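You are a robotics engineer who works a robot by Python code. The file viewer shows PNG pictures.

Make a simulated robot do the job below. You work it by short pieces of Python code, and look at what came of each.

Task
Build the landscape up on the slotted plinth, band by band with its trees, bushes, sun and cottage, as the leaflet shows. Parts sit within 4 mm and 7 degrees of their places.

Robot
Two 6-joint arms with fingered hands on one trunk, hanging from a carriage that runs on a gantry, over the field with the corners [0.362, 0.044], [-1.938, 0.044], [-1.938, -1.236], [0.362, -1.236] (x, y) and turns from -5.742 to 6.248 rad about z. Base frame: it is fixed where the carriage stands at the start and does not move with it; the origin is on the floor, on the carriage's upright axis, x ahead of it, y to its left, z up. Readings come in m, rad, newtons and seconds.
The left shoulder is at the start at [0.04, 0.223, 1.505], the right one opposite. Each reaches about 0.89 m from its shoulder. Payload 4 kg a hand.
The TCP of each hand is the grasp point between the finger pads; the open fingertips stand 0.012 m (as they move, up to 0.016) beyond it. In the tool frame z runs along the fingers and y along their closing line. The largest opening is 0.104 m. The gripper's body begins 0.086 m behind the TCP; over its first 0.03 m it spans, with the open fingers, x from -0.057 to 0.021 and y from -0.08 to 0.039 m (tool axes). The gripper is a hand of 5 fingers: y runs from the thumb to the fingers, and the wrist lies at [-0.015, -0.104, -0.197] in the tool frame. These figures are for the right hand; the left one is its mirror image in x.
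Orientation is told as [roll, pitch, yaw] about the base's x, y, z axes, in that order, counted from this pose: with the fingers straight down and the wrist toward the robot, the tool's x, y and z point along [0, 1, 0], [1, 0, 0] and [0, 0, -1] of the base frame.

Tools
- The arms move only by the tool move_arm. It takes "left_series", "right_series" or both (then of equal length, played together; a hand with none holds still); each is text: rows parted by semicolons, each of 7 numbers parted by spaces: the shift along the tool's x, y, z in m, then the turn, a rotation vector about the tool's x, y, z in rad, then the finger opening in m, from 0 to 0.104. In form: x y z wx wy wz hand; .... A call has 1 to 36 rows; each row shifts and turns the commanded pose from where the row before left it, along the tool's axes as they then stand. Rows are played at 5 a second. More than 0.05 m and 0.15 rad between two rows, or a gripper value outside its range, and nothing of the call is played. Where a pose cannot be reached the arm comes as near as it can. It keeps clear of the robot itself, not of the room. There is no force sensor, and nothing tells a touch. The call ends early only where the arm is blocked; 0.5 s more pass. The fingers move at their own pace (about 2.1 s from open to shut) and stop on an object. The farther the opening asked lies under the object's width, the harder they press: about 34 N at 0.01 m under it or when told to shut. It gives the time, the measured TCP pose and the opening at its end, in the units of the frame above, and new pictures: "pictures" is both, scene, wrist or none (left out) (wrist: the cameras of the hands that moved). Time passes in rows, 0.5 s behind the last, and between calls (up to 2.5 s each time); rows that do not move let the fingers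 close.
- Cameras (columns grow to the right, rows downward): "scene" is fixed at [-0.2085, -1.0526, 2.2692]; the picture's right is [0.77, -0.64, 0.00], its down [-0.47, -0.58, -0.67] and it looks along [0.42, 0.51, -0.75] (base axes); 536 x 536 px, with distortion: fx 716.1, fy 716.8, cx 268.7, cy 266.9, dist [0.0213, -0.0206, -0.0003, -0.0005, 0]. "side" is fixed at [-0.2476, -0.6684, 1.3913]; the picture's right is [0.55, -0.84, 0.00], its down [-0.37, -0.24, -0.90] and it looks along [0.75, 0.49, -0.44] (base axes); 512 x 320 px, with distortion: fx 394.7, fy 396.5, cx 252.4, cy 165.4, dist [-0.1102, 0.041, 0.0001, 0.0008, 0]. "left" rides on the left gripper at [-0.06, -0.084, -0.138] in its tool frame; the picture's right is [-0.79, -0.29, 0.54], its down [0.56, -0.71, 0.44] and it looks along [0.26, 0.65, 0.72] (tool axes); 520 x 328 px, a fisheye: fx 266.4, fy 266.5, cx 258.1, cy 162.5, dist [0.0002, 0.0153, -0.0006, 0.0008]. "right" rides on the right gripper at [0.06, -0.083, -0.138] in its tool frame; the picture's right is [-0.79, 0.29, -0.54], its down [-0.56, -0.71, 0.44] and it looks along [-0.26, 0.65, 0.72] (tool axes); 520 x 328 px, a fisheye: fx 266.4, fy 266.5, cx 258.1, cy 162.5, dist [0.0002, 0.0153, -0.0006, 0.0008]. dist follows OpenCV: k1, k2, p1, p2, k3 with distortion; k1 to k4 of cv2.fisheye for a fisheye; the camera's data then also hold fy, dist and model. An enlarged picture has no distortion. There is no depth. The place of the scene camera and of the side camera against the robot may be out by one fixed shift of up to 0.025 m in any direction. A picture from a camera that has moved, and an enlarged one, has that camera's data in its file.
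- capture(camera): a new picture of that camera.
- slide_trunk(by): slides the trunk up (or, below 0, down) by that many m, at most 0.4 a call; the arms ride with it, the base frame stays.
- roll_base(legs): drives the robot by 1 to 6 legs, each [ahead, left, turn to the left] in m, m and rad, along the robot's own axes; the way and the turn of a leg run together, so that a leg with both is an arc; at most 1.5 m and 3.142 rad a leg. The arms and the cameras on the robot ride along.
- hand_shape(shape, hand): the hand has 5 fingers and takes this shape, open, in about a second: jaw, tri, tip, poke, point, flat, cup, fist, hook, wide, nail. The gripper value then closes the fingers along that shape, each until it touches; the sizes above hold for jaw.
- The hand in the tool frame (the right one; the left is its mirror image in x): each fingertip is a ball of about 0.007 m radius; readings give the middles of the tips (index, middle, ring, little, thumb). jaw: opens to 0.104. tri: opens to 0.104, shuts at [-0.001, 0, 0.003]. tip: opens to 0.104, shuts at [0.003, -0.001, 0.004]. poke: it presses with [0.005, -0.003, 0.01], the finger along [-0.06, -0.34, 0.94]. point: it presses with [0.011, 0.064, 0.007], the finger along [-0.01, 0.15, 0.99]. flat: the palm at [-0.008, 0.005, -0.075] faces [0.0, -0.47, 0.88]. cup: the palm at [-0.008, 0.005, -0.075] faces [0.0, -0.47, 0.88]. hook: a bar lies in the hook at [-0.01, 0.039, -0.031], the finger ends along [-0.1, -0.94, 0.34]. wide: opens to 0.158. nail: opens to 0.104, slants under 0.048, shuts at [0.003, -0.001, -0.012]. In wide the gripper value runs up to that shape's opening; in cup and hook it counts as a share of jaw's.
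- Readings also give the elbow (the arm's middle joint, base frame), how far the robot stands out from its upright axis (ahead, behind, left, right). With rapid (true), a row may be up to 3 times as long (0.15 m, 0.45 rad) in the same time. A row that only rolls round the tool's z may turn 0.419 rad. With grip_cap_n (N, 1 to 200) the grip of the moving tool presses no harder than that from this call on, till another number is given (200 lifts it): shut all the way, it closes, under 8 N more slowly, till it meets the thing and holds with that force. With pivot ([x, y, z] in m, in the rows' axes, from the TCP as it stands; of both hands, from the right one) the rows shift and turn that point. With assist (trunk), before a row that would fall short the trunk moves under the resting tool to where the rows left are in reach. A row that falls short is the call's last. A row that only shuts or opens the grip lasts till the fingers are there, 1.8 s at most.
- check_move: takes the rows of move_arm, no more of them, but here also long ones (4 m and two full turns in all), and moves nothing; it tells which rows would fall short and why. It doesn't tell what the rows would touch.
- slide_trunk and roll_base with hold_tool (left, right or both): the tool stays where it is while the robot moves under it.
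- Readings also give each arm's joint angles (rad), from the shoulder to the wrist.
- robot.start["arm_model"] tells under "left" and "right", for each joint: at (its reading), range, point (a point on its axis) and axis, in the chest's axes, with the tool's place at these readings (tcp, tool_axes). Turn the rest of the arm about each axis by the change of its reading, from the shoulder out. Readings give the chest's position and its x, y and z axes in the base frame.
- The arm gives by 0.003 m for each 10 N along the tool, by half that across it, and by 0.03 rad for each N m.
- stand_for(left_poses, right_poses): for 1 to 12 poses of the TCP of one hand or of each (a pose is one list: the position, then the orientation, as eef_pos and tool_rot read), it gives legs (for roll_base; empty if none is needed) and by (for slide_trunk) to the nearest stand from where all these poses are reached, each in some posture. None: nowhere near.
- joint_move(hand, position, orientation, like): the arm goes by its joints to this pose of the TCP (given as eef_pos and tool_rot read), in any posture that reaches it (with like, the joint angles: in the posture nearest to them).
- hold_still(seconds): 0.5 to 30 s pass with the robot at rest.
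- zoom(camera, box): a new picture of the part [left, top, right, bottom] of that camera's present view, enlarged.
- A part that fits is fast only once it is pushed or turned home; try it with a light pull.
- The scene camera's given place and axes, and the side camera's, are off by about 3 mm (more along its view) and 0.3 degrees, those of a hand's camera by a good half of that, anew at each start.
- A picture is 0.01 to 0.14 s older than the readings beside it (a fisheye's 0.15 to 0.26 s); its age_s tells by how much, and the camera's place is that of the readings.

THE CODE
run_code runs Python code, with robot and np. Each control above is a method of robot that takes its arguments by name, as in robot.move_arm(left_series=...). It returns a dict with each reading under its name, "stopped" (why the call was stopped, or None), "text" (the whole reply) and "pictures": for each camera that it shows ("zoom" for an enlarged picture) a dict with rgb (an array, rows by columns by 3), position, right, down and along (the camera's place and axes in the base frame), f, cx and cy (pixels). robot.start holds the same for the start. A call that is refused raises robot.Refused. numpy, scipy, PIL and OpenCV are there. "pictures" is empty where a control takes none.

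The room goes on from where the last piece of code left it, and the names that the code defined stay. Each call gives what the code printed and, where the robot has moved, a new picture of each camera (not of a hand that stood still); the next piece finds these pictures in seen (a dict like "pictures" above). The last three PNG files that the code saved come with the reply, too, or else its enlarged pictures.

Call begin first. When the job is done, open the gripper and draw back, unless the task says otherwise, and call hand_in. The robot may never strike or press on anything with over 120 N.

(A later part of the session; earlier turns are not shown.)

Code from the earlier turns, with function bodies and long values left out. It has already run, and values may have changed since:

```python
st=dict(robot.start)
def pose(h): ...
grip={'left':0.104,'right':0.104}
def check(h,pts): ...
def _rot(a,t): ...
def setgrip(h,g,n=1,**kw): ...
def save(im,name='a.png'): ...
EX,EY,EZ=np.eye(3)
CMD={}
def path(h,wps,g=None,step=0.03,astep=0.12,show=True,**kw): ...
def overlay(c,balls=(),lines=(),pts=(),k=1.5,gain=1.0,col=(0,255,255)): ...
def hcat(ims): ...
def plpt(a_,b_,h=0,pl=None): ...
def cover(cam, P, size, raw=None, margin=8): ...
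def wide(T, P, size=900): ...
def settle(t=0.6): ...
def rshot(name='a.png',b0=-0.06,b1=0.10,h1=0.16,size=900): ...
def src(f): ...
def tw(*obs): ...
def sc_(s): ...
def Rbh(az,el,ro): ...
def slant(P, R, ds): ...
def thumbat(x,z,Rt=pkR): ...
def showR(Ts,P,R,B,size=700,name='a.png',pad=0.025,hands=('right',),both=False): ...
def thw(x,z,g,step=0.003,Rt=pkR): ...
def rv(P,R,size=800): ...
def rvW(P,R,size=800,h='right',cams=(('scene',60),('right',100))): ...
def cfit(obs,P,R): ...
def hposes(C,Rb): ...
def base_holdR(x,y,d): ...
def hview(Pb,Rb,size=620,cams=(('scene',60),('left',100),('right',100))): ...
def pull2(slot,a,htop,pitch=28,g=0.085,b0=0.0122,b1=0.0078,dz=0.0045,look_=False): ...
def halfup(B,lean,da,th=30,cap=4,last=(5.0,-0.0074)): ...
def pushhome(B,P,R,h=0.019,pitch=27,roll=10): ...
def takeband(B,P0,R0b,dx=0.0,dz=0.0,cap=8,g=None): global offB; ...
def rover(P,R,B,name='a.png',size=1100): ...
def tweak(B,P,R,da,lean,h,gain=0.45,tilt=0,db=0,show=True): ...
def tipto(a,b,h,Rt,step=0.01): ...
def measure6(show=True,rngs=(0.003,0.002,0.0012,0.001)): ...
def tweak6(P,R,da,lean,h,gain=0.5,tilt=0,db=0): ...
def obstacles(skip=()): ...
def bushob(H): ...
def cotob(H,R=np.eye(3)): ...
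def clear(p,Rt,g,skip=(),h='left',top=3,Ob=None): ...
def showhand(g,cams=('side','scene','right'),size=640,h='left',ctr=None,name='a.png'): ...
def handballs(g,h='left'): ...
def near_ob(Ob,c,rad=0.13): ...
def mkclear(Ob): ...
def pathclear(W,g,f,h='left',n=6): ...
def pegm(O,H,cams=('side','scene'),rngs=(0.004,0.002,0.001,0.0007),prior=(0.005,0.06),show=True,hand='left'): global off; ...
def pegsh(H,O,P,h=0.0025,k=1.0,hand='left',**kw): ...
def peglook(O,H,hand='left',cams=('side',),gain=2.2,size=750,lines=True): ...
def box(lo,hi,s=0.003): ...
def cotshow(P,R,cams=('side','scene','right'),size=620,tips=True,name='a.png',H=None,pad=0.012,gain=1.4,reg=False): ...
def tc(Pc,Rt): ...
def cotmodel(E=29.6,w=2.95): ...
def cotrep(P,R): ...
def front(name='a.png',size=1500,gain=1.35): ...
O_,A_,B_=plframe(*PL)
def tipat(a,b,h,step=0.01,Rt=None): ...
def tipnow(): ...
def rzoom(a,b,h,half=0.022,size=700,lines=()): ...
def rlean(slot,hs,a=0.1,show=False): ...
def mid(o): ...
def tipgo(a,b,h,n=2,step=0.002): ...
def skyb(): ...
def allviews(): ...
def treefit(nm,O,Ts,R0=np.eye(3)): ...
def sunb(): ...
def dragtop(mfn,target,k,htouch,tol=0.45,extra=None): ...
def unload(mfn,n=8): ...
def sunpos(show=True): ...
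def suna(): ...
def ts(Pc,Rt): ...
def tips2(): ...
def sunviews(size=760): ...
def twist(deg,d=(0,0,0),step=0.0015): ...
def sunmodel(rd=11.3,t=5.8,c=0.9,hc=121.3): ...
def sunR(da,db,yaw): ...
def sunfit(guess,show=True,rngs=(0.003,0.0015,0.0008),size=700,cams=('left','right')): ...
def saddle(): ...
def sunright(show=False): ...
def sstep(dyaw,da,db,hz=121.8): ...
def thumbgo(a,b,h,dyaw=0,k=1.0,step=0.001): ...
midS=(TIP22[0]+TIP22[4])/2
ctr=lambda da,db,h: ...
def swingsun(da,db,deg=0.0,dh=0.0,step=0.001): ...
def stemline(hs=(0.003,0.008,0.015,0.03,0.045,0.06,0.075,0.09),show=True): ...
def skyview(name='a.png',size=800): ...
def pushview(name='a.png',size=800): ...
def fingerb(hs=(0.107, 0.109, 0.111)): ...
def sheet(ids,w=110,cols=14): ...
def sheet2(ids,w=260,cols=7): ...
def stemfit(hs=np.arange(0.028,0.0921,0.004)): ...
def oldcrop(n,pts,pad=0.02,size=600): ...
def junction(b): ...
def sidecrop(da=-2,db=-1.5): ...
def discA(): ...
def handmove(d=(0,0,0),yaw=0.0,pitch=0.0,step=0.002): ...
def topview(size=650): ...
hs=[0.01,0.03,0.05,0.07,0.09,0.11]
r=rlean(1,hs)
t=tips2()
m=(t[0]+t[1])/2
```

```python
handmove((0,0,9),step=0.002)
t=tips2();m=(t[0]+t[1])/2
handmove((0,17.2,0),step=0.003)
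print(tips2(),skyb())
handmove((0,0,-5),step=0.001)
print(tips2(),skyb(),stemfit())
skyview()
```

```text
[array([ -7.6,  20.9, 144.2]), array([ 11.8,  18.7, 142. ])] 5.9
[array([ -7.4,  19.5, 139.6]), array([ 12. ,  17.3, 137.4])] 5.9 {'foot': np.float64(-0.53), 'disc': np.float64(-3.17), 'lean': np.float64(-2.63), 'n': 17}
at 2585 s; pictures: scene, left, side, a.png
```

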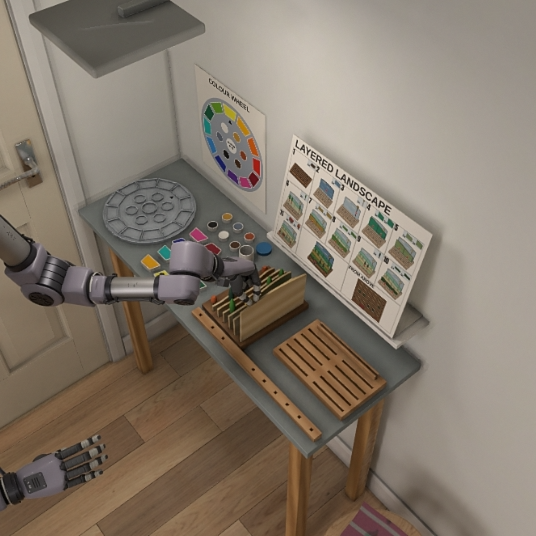

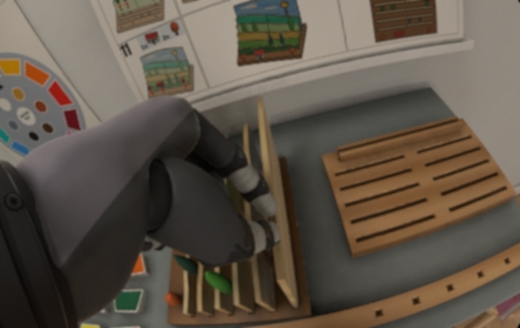

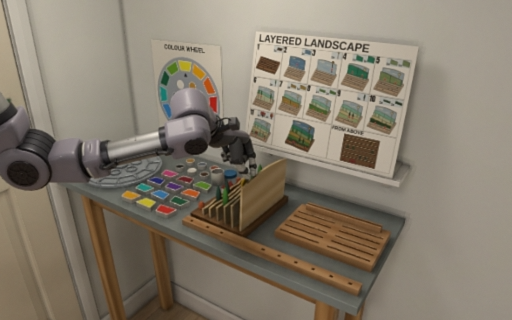

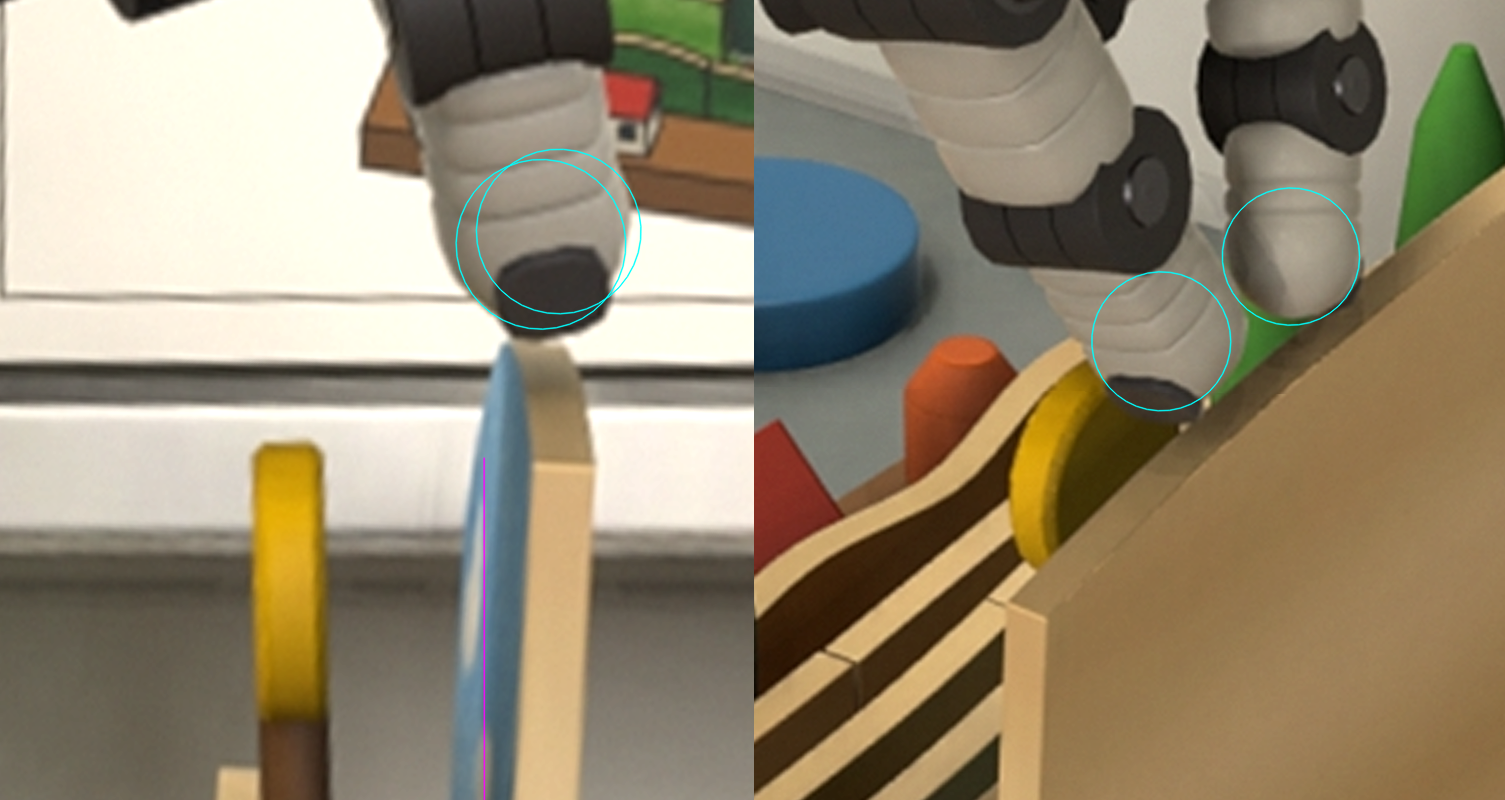

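```python
p,Rt=CMD['left']
print('tool z in a,b,h',np.round([Rt[:,2]@A_,Rt[:,2]@B_,Rt[2,2]],3),'handed',np.cross(A_,B_)[2])
handmove((0,0,8),step=0.002)
p,Rt=CMD['left'];c=p+Rt@midS
def zb(R): return R[:,2]@B_
best=min(np.arange(-16,16.1,0.5),key=lambda d:abs(zb(_rot(A_,np.radians(d))@Rt)))
print('roll',best)
print(check('left',[(c-(_rot(A_,np.radians(best))@Rt)@midS,_rot(A_,np.radians(best))@Rt)]) if False else '')
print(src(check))
```

```text
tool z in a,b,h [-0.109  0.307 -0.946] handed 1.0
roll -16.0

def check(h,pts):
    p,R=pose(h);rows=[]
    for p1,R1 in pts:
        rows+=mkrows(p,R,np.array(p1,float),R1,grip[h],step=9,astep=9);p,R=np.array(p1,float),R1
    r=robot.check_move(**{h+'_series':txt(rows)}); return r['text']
at 2587 s; pictures: scene, left, side
```

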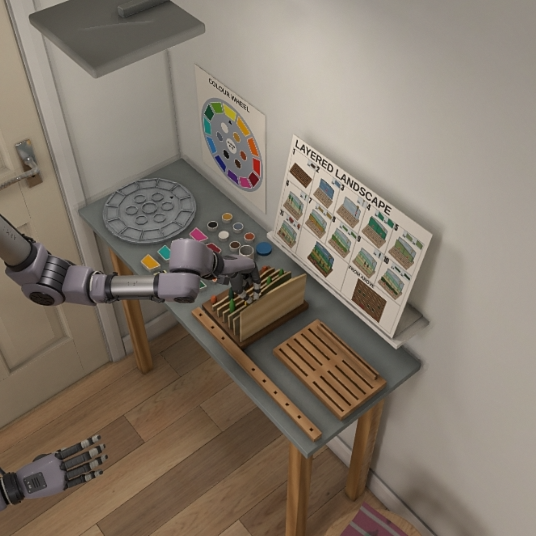

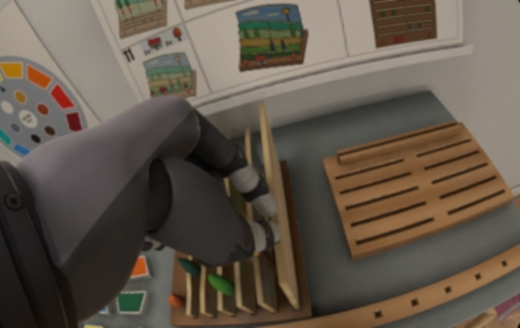

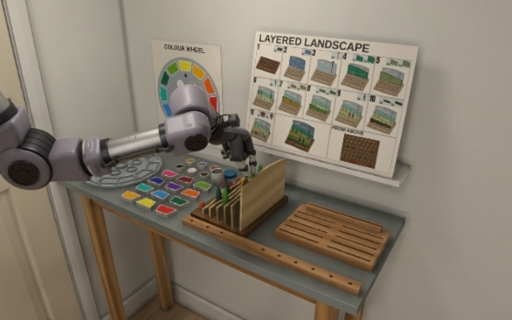

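```python
p,Rt=CMD['left'];c=p+Rt@midS
Rn=_rot(EZ,np.radians(6.0))@_rot(A_,np.radians(-12))@Rt
print(check('left',[(c-Rn@midS,Rn)])[:300])
path('left',[(c+np.array([0,0,0.002])-Rn@midS,Rn,None,0.002)],astep=0.02,show=False);settle(0.8)
print(tips2(),skyb(),stemfit())
skyview()
```

```text
every row is in reach
left fingertips at the last pose, as now bent (base frame): [[0.442, -0.23, 0.965], [0.42, -0.214, 1.013], [0.412, -0.198, 1.019], [0.404, -0.183, 1.022], [0.423, -0.23, 0.964]]
[array([ -8.4,  19.1, 148.2]), array([ 10. ,  19.1, 146.6])] 6.0 {'foot': np.float64(-0.53), 'disc': np.float64(-3.17), 'lean': np.float64(-2.63), 'n': 17}
at 2590 s; pictures: scene, left, side, a.png
```

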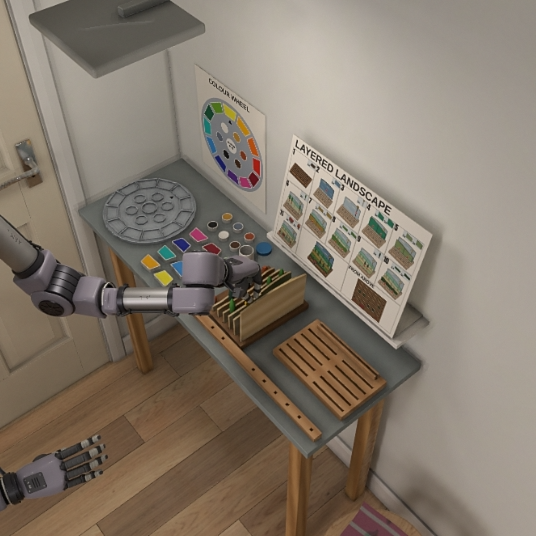

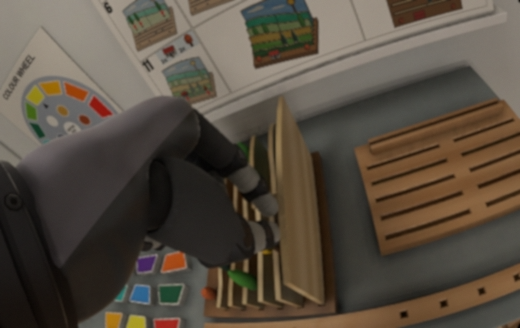

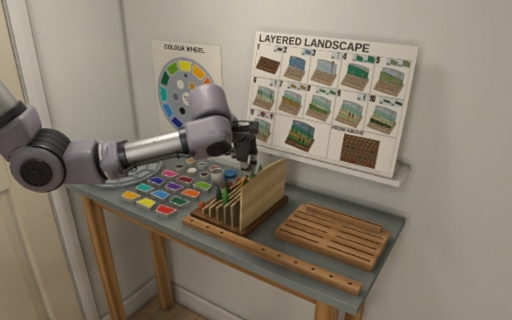

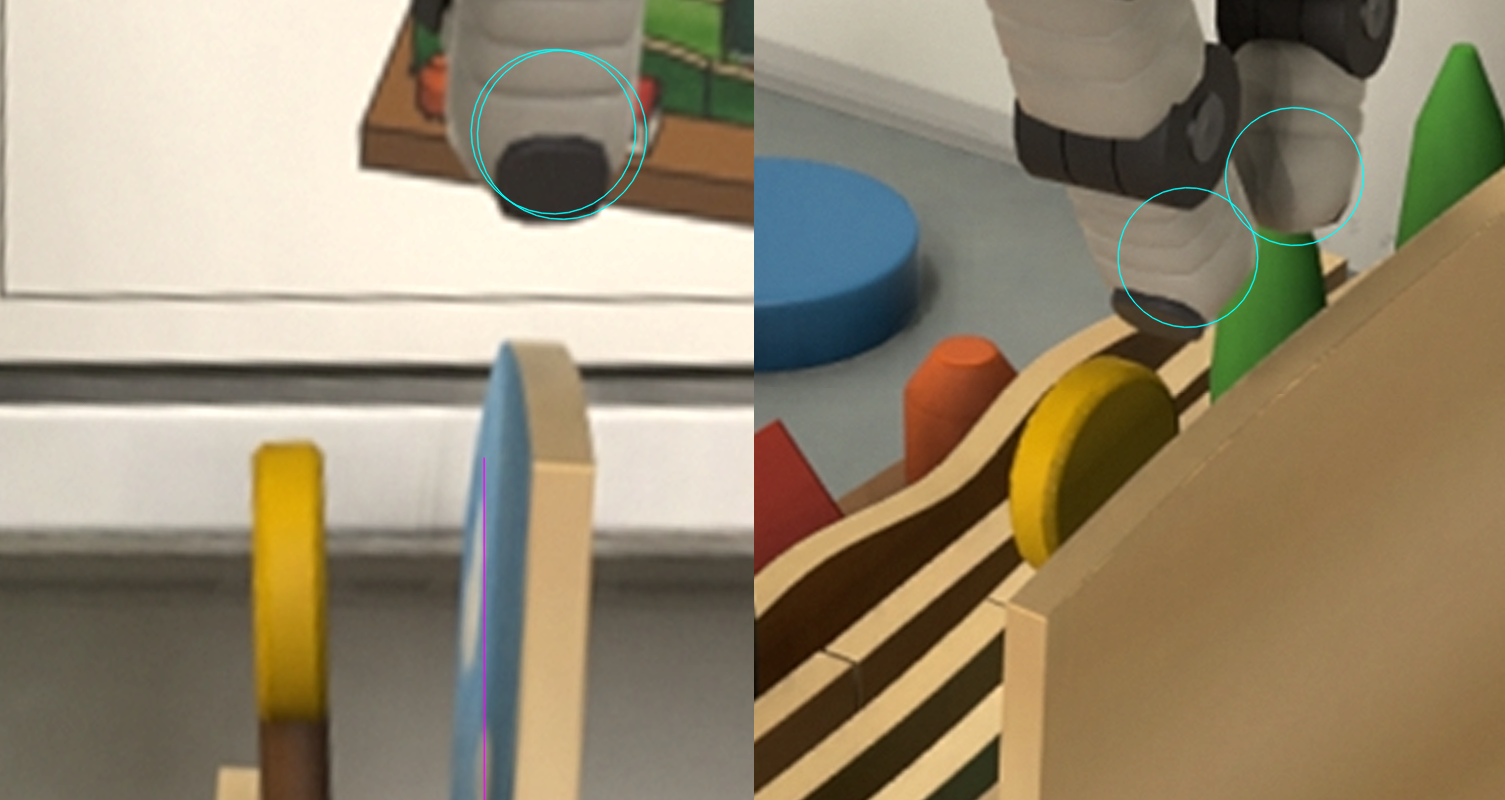

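```python
handmove((0,0.8,-11),step=0.0015)
print(tips2(),skyb())
skyview()
```

```text
[array([ -8.1,  19.4, 137.7]), array([ 10.3,  19.4, 136.1])] 6.0
at 2593 s; pictures: scene, left, side, a.png
```

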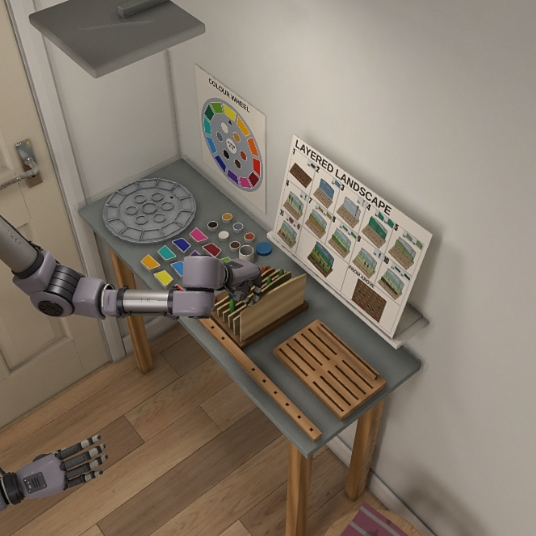

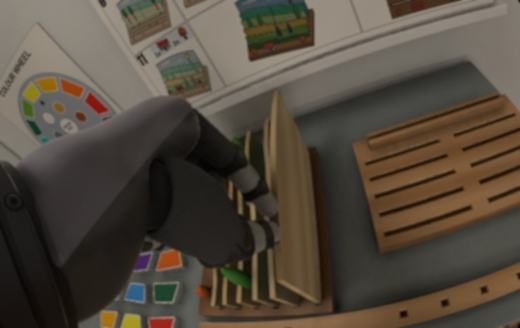

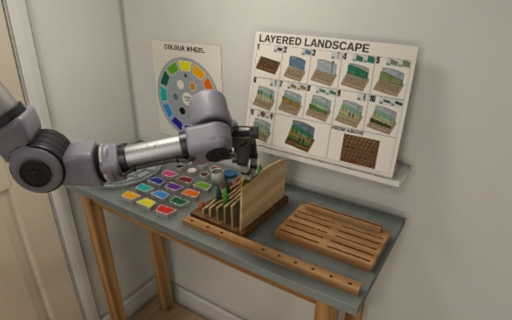

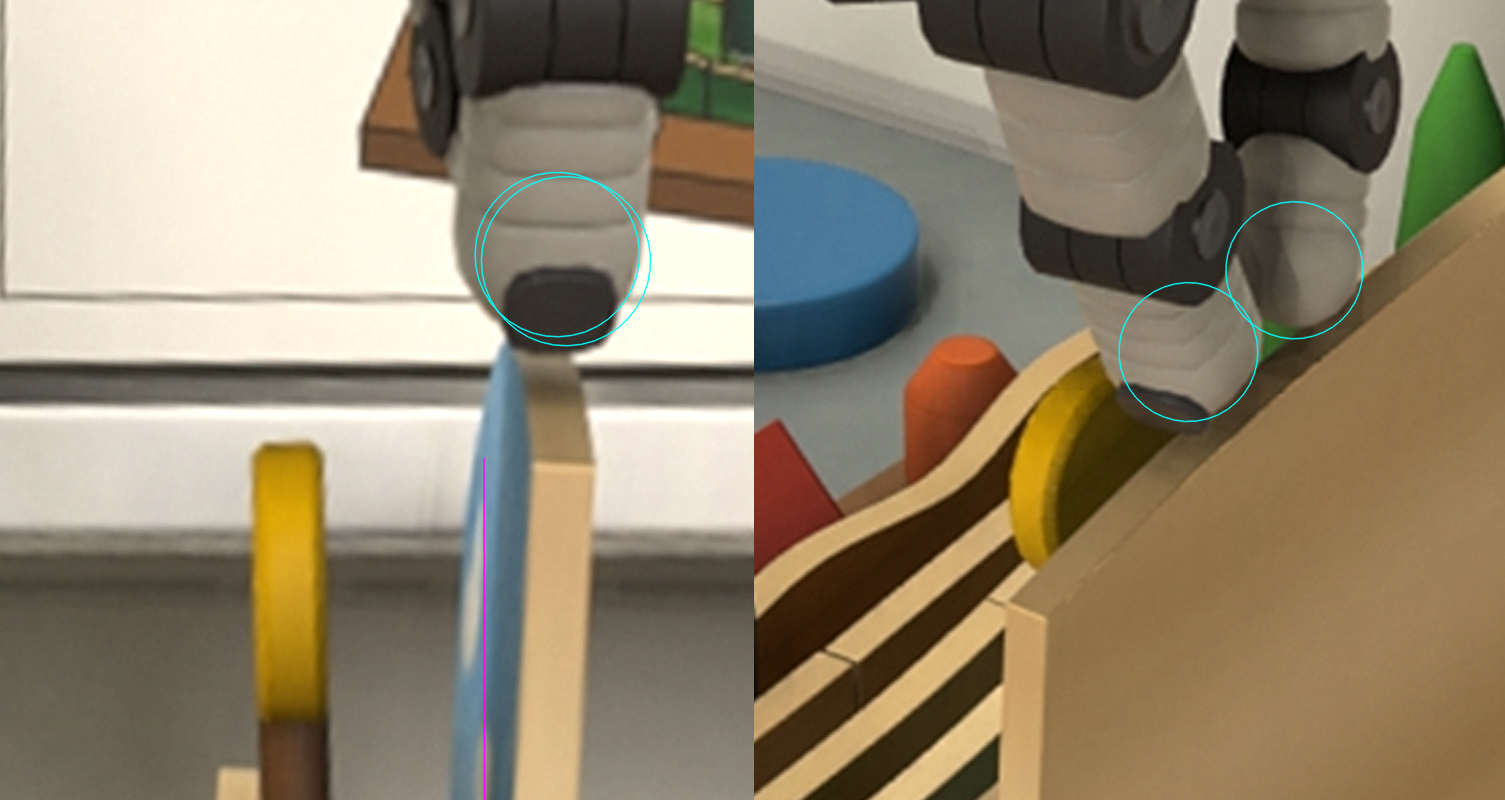

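```python
handmove((0,0.2,-4.0),step=0.0006)
print(tips2(),skyb())
for k in range(6):
    s=skyb()
    if s<-0.6: break
    d=-min(2.5,(s+0.85)*1.05)
    if abs(d)<0.4: d=-0.4
    handmove((0,d,0),step=0.0006)
    pr=mid(rlean(1,hs));print(round(d,2),pr,tips2(),stemfit()['disc'])
    if d<-1.5 and pr[-1]>s+0.3*d: print('not following');break
skyview()
```

```text
[array([ -7.7,  21.1, 135.9]), array([  9.9,  20.7, 134.6])] 6.3
-2.5 [0.2, 0.8, 1.6, 2.5, 3.5, 4.5] [array([ -9. ,  18.9, 134.9]), array([ 10.1,  18.6, 134.3])] -3.22
-2.5 [-0.1, -0.1, 0.2, 0.7, 1.1, 1.8] [array([ -8. ,  14.4, 133.9]), array([ 11.1,  14.2, 133.3])] -3.27
-2.47 [-0.6, -0.8, -0.8, -0.7, -0.5, -0.4] [array([ -7.9,  13.1, 133.7]), array([ 11.2,  12.9, 133.1])] -3.3
-0.47 [-0.6, -0.7, -0.8, -0.7, -0.5, -0.4] [array([ -7.9,  13.1, 133.7]), array([ 11.2,  12.9, 133.1])] -3.34
-0.47 [-0.6, -0.8, -0.8, -0.7, -0.6, -0.4] [array([ -7.9,  13.1, 133.7]), array([ 11.2,  12.9, 133.1])] -3.35
-0.47 [-0.7, -1.0, -1.1, -1.2, -1.2, -1.2] [array([ -8. ,  11.3, 134.8]), array([ 11.1,  11.1, 134.2])] -3.39
at 2603 s; pictures: scene, left, side, a.png
```

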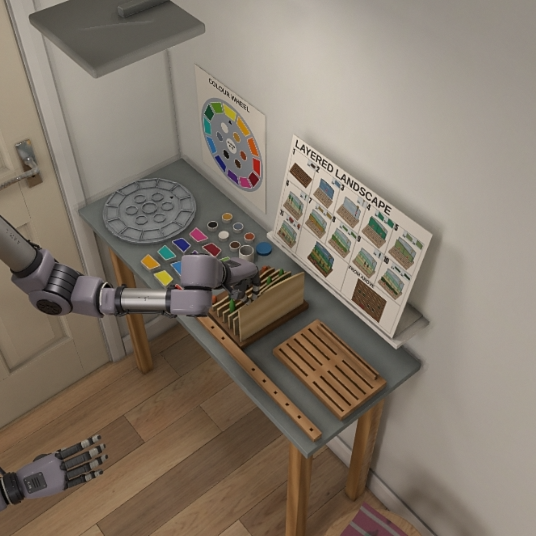

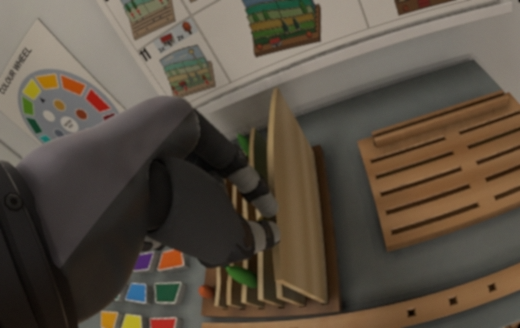

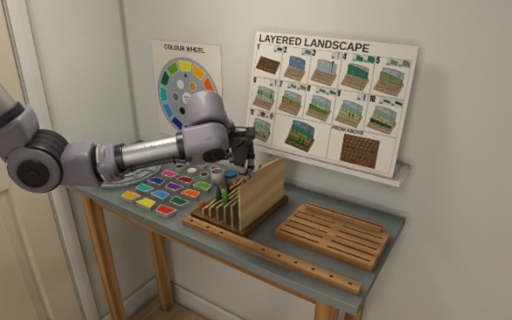

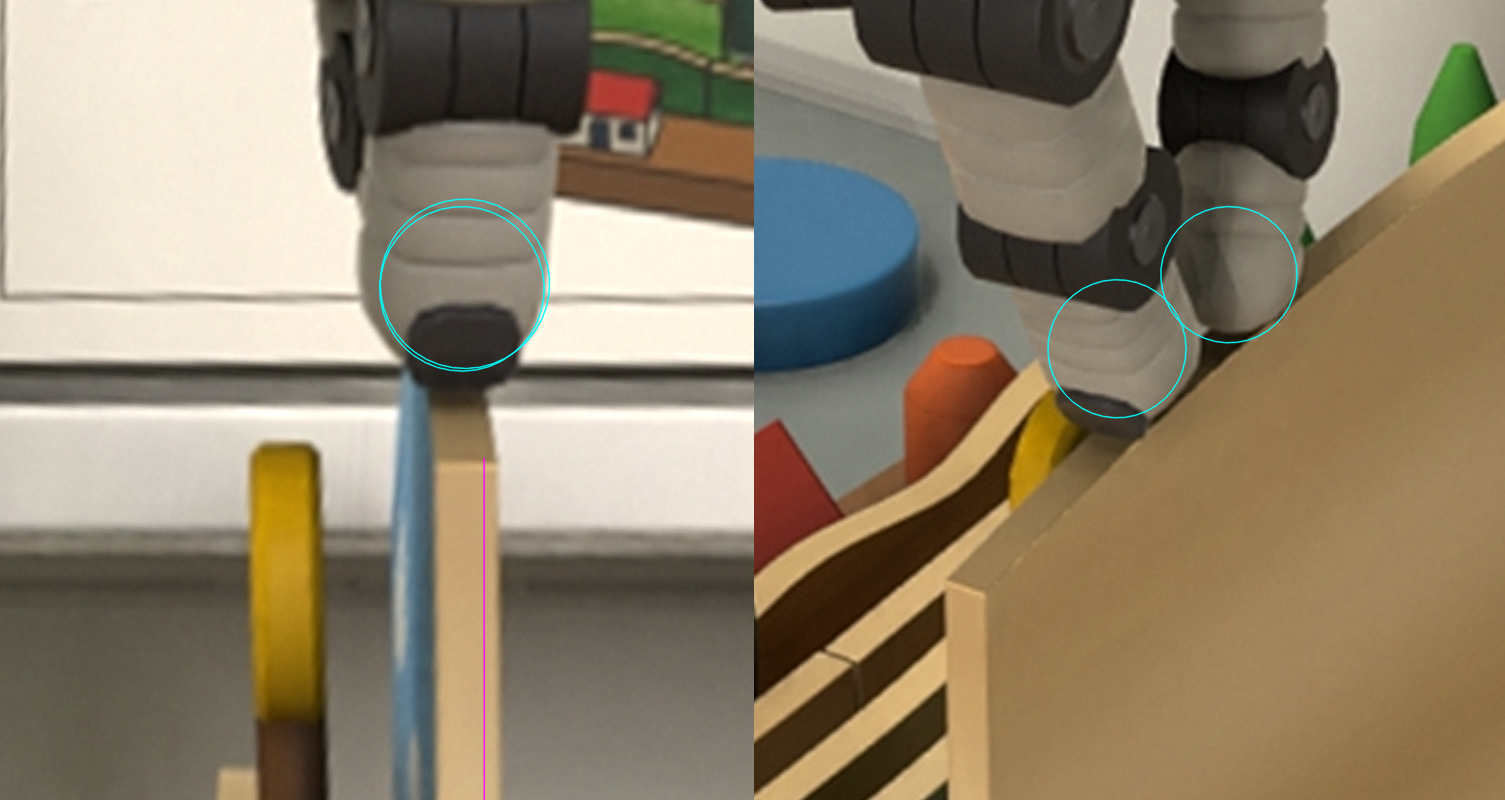

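```python
p,Rt=CMD['left']
path('left',[(p+np.array([0,0,0.004]),Rt,None,0.0003),(p+np.array([0,0,0.016]),Rt,None,0.0015)],astep=0.02,show=False)
print(mid(rlean(1,hs)))
settle(2.0)
print(mid(rlean(1,hs)),stemfit(),tips2())
skyview()
```

```text
[-0.4, -1.4, -1.8, -2.1, -2.2, -2.2]
[-0.8, -1.3, -1.8, -2.1, -2.2, -2.5] {'foot': np.float64(-0.5), 'disc': np.float64(-3.52), 'lean': np.float64(-3.02), 'n': 17} [array([ -8.7,   9.3, 146.4]), array([ 10.7,   9.6, 146.3])]
at 2610 s; pictures: scene, left, side, a.png
```

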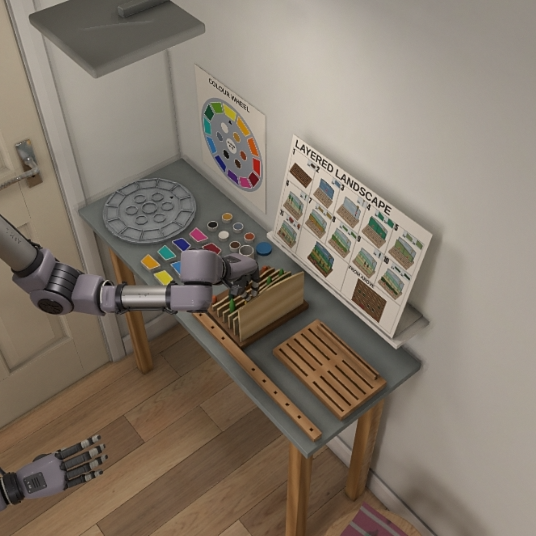

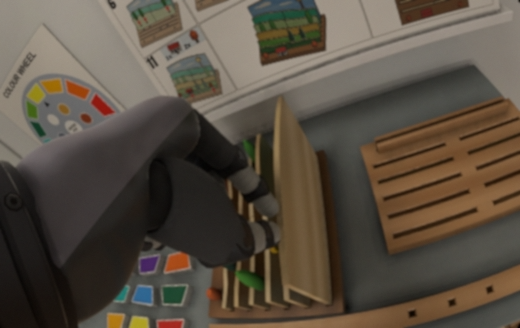

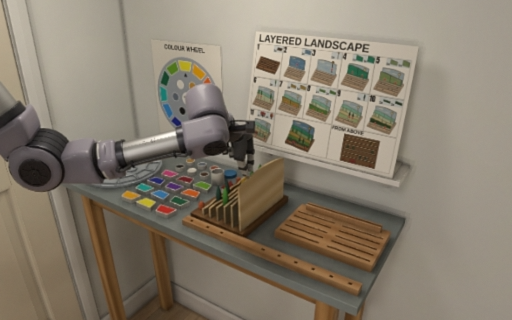

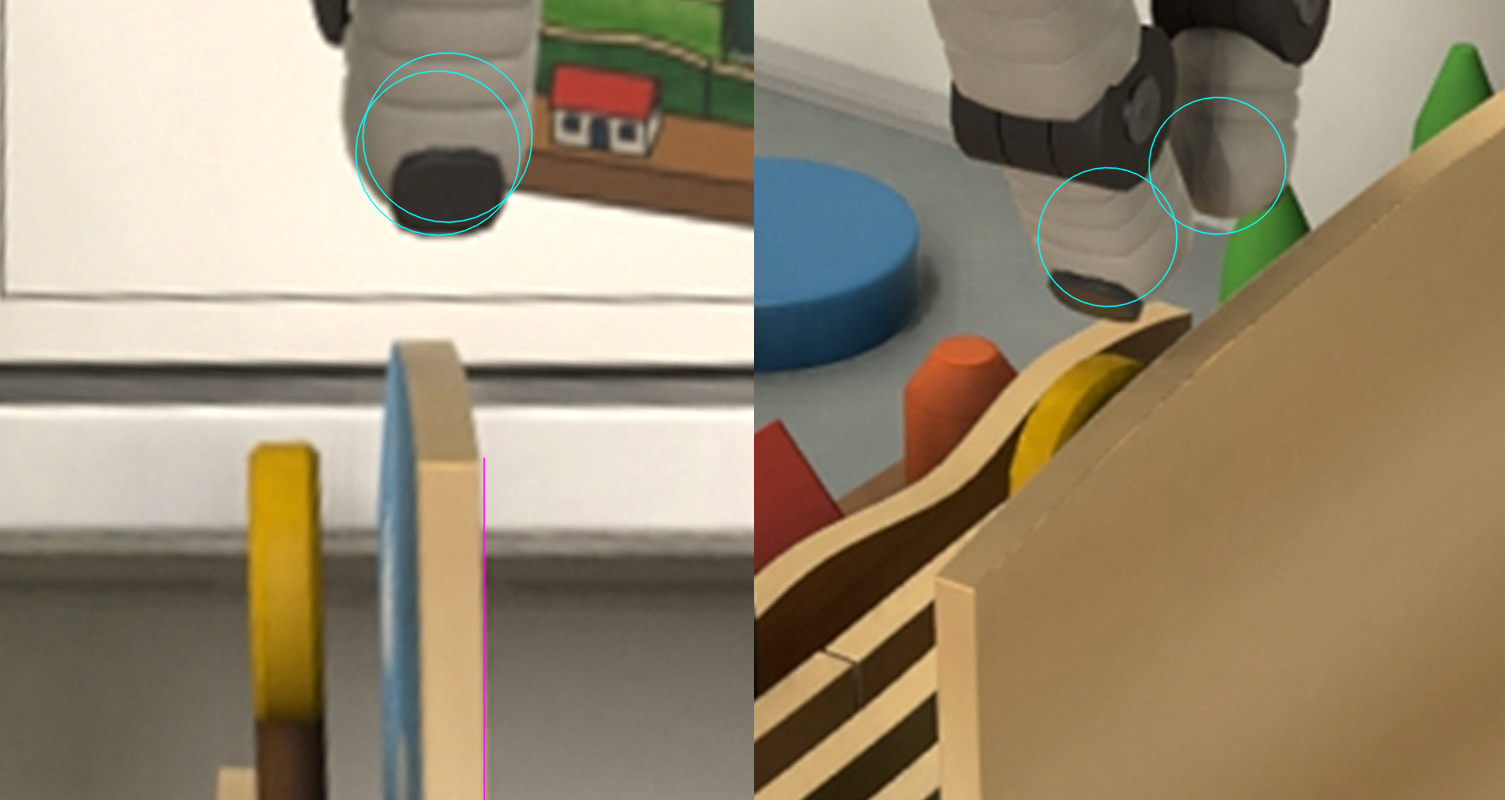

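```python
handmove((0,0,20),step=0.003)
for k in range(3):
    settle(8.0)
    print(mid(rlean(1,hs)),stemfit())
f=stemfit()
print(sunfit((-3.5,f['disc'],0),show=True,cams=('right','side','scene')), sunright())
```

```text
[-0.8, -1.3, -1.8, -2.1, -2.3, -2.6] {'foot': np.float64(-0.5), 'disc': np.float64(-3.52), 'lean': np.float64(-3.02), 'n': 17}
[-0.8, -1.4, -1.8, -2.0, -2.3, -2.6] {'foot': np.float64(-0.47), 'disc': np.float64(-3.53), 'lean': np.float64(-3.06), 'n': 17}
[-0.8, -1.3, -1.8, -2.1, -2.3, -2.6] {'foot': np.float64(-0.49), 'disc': np.float64(-3.52), 'lean': np.float64(-3.03), 'n': 17}
sun da,db,yaw (np.float64(-3.9), np.float64(-3.5), 0.8) h 108.7 [45, 10, 15]
(np.float64(-3.9), np.float64(-3.5), 0.8) [(-3.1, 5.5), (-3.8, 6.5)]
at 2636 s; pictures: scene, left, side, a.png
```

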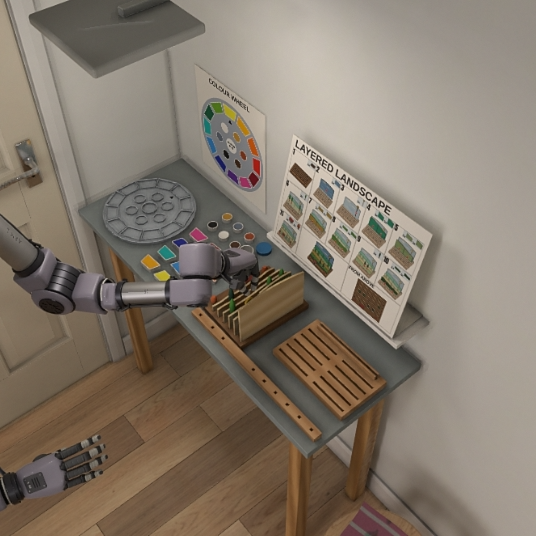

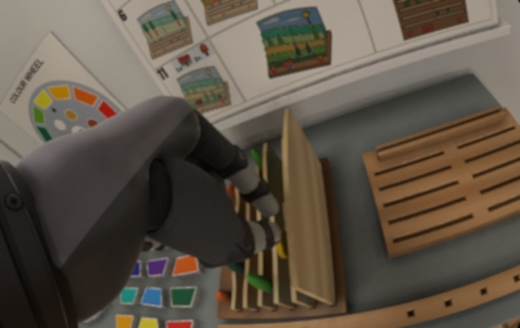

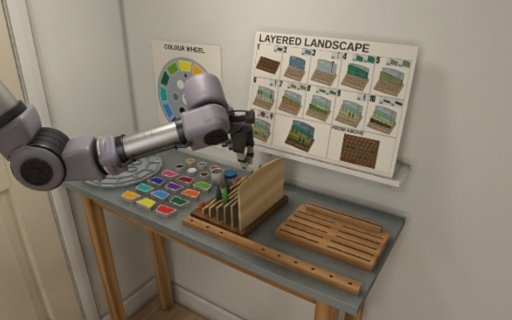

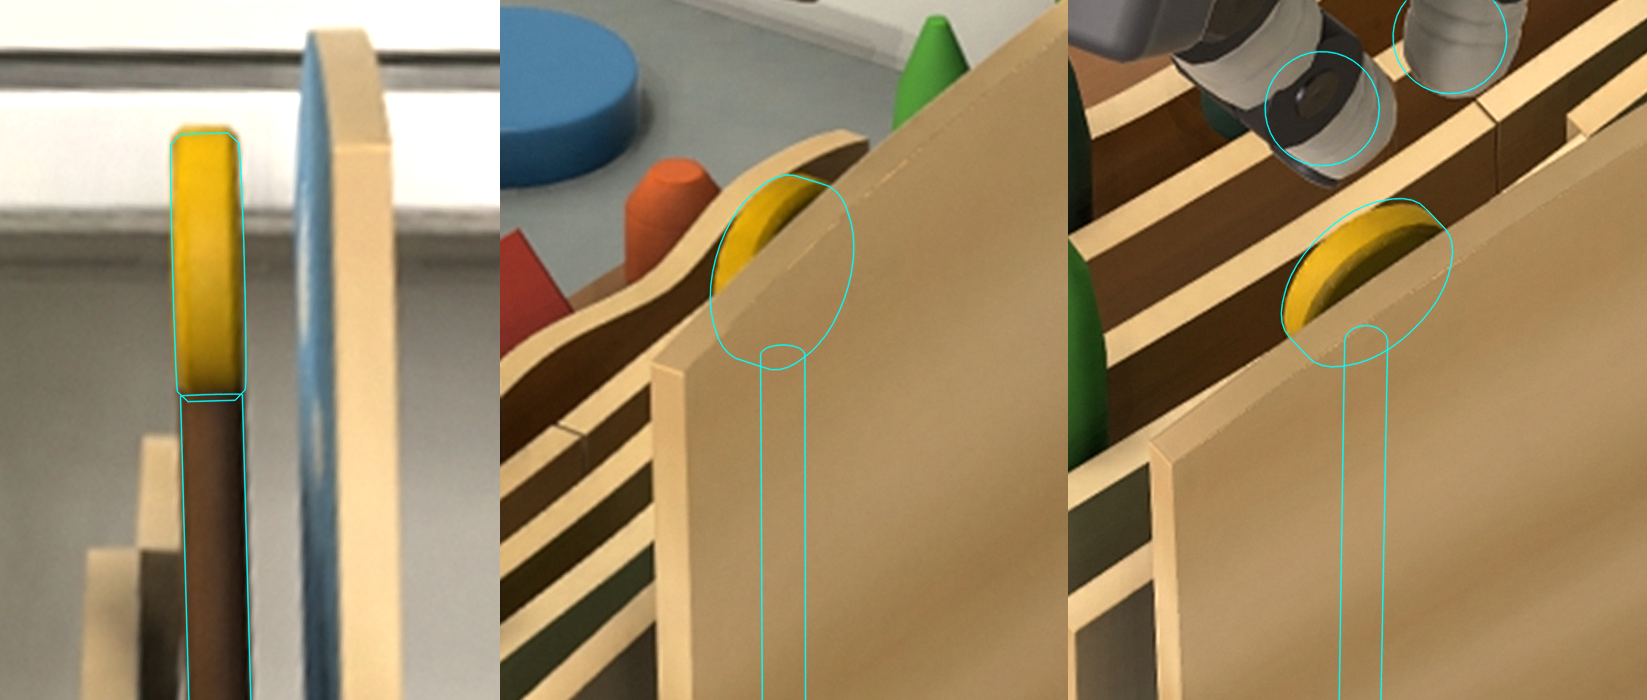

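```python
p,Rt=CMD['left']
p1=p+np.array([0,0,0.06]);p2=p1+np.array([-0.13,0.04,0.04])
print(check('left',[(p1,Rt),(p2,Rt)])[:200])
path('left',[(p1,Rt,None,0.008)],astep=0.05,show=False);settle(0.5)
print(st['left']['eef_pos'] if 'left' in st else pose('left')[0])
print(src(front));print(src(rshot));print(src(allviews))
```

```text
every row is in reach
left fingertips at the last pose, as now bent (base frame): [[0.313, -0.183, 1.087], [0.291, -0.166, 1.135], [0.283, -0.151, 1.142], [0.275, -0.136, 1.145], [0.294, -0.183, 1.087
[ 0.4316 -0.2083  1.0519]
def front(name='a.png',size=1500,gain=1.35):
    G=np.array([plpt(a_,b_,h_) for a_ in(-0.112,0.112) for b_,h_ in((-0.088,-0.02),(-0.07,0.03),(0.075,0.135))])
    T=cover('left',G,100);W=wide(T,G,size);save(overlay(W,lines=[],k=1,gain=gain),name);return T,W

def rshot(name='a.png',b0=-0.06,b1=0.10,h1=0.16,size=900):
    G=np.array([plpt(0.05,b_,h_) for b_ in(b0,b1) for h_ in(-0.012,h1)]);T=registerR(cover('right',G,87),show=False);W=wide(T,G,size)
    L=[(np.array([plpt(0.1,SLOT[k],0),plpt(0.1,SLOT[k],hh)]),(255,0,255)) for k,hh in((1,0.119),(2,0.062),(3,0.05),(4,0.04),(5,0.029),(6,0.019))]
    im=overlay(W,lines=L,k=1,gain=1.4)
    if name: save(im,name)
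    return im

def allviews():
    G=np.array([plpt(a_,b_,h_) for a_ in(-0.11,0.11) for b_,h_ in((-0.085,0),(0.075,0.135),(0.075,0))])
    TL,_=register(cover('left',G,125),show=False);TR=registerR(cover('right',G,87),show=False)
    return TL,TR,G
at 2639 s; pictures: scene, left, side
```

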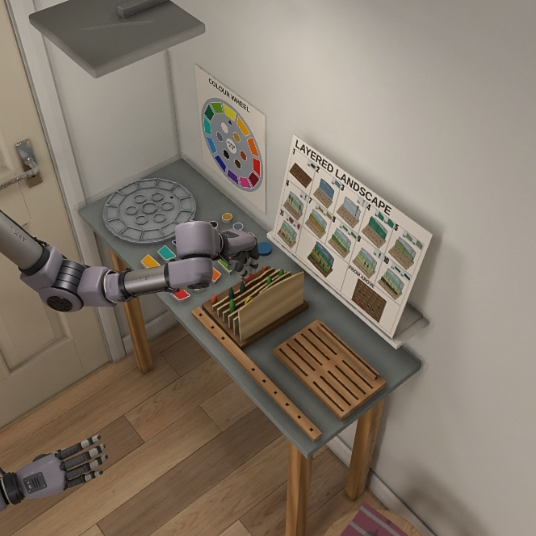

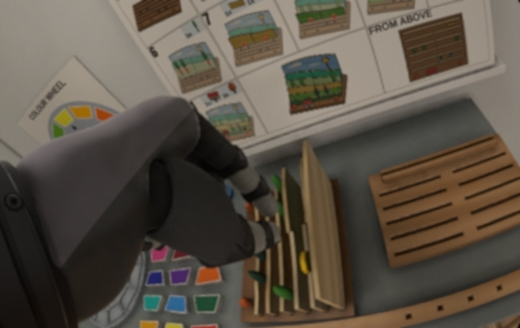

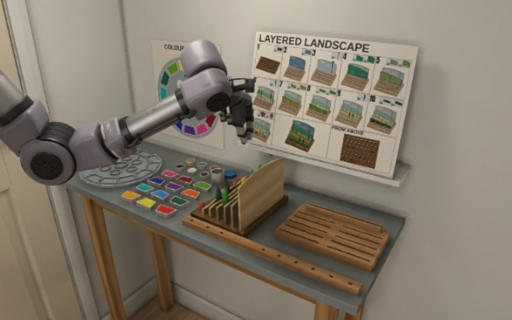

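```python
path('left',[(p2,Rt,None,0.015)],astep=0.05,show=False);settle(0.5)
setgrip('left',0.09,grip_cap_n=200);settle(1.5)
print(pose('left')[0],pose('right')[0],grip)
print(mid(rlean(1,hs)),stemfit())
rshot(b0=-0.095,b1=0.095,size=1300)
```

```text
[ 0.3006 -0.1687  1.0918] [-0.0598 -0.2451  0.8717] {'left': 0.09, 'right': 0.104}
[-0.8, -1.4, -1.8, -2.0, -2.2, -2.5] {'foot': np.float64(-0.47), 'disc': np.float64(-3.53), 'lean': np.float64(-3.06), 'n': 17}
at 2645 s; pictures: scene, left, side, a.png
```

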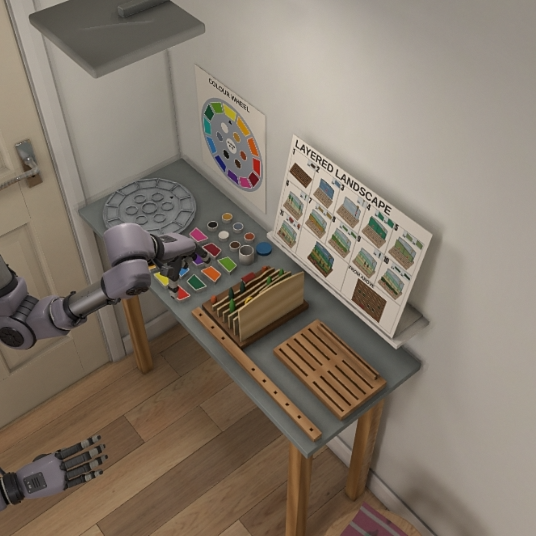

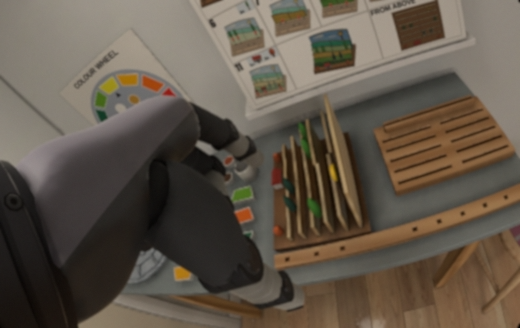

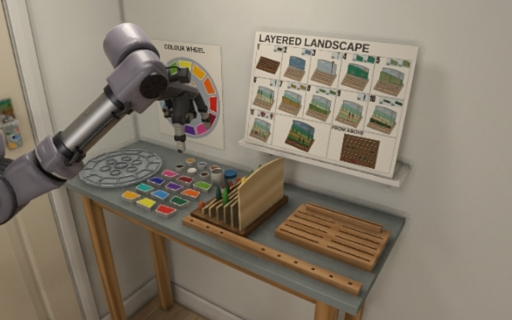

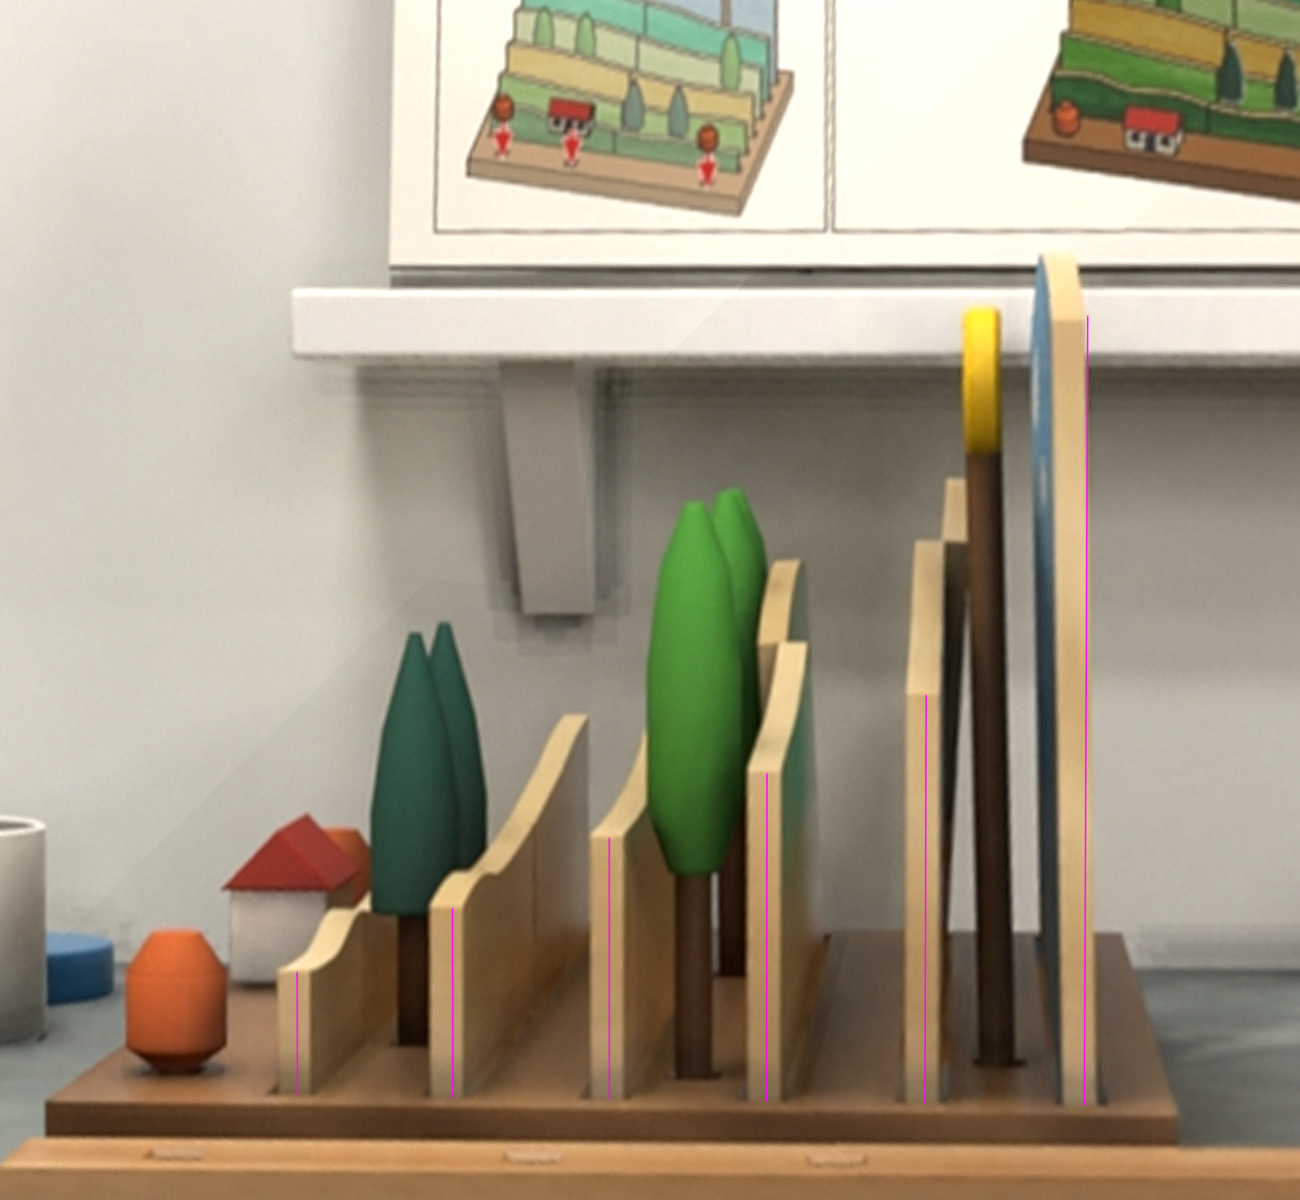

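```python
settle(5.0)
G=np.array([plpt(a_,b_,h_) for a_ in(-0.115,0.115) for b_,h_ in((-0.09,0),(0.075,0.135),(0.08,0))])
TL=cover('left',G,125);im1=overlay(wide(TL,G,900),lines=[],k=1,gain=1.35)
z=robot.zoom(camera='scene',box=[70,130,440,500])['pictures']['zoom']['rgb']
import cv2
im2=cv2.resize(np.asarray(z),(900,900),interpolation=cv2.INTER_CUBIC)
save(hcat([im1,im2]))
print(mid(rlean(1,hs)),stemfit())
```

```text
[-0.8, -1.3, -1.8, -2.0, -2.2, -2.5] {'foot': np.float64(-0.47), 'disc': np.float64(-3.53), 'lean': np.float64(-3.06), 'n': 17}
at 2650 s; pictures: scene, side, a.png
```

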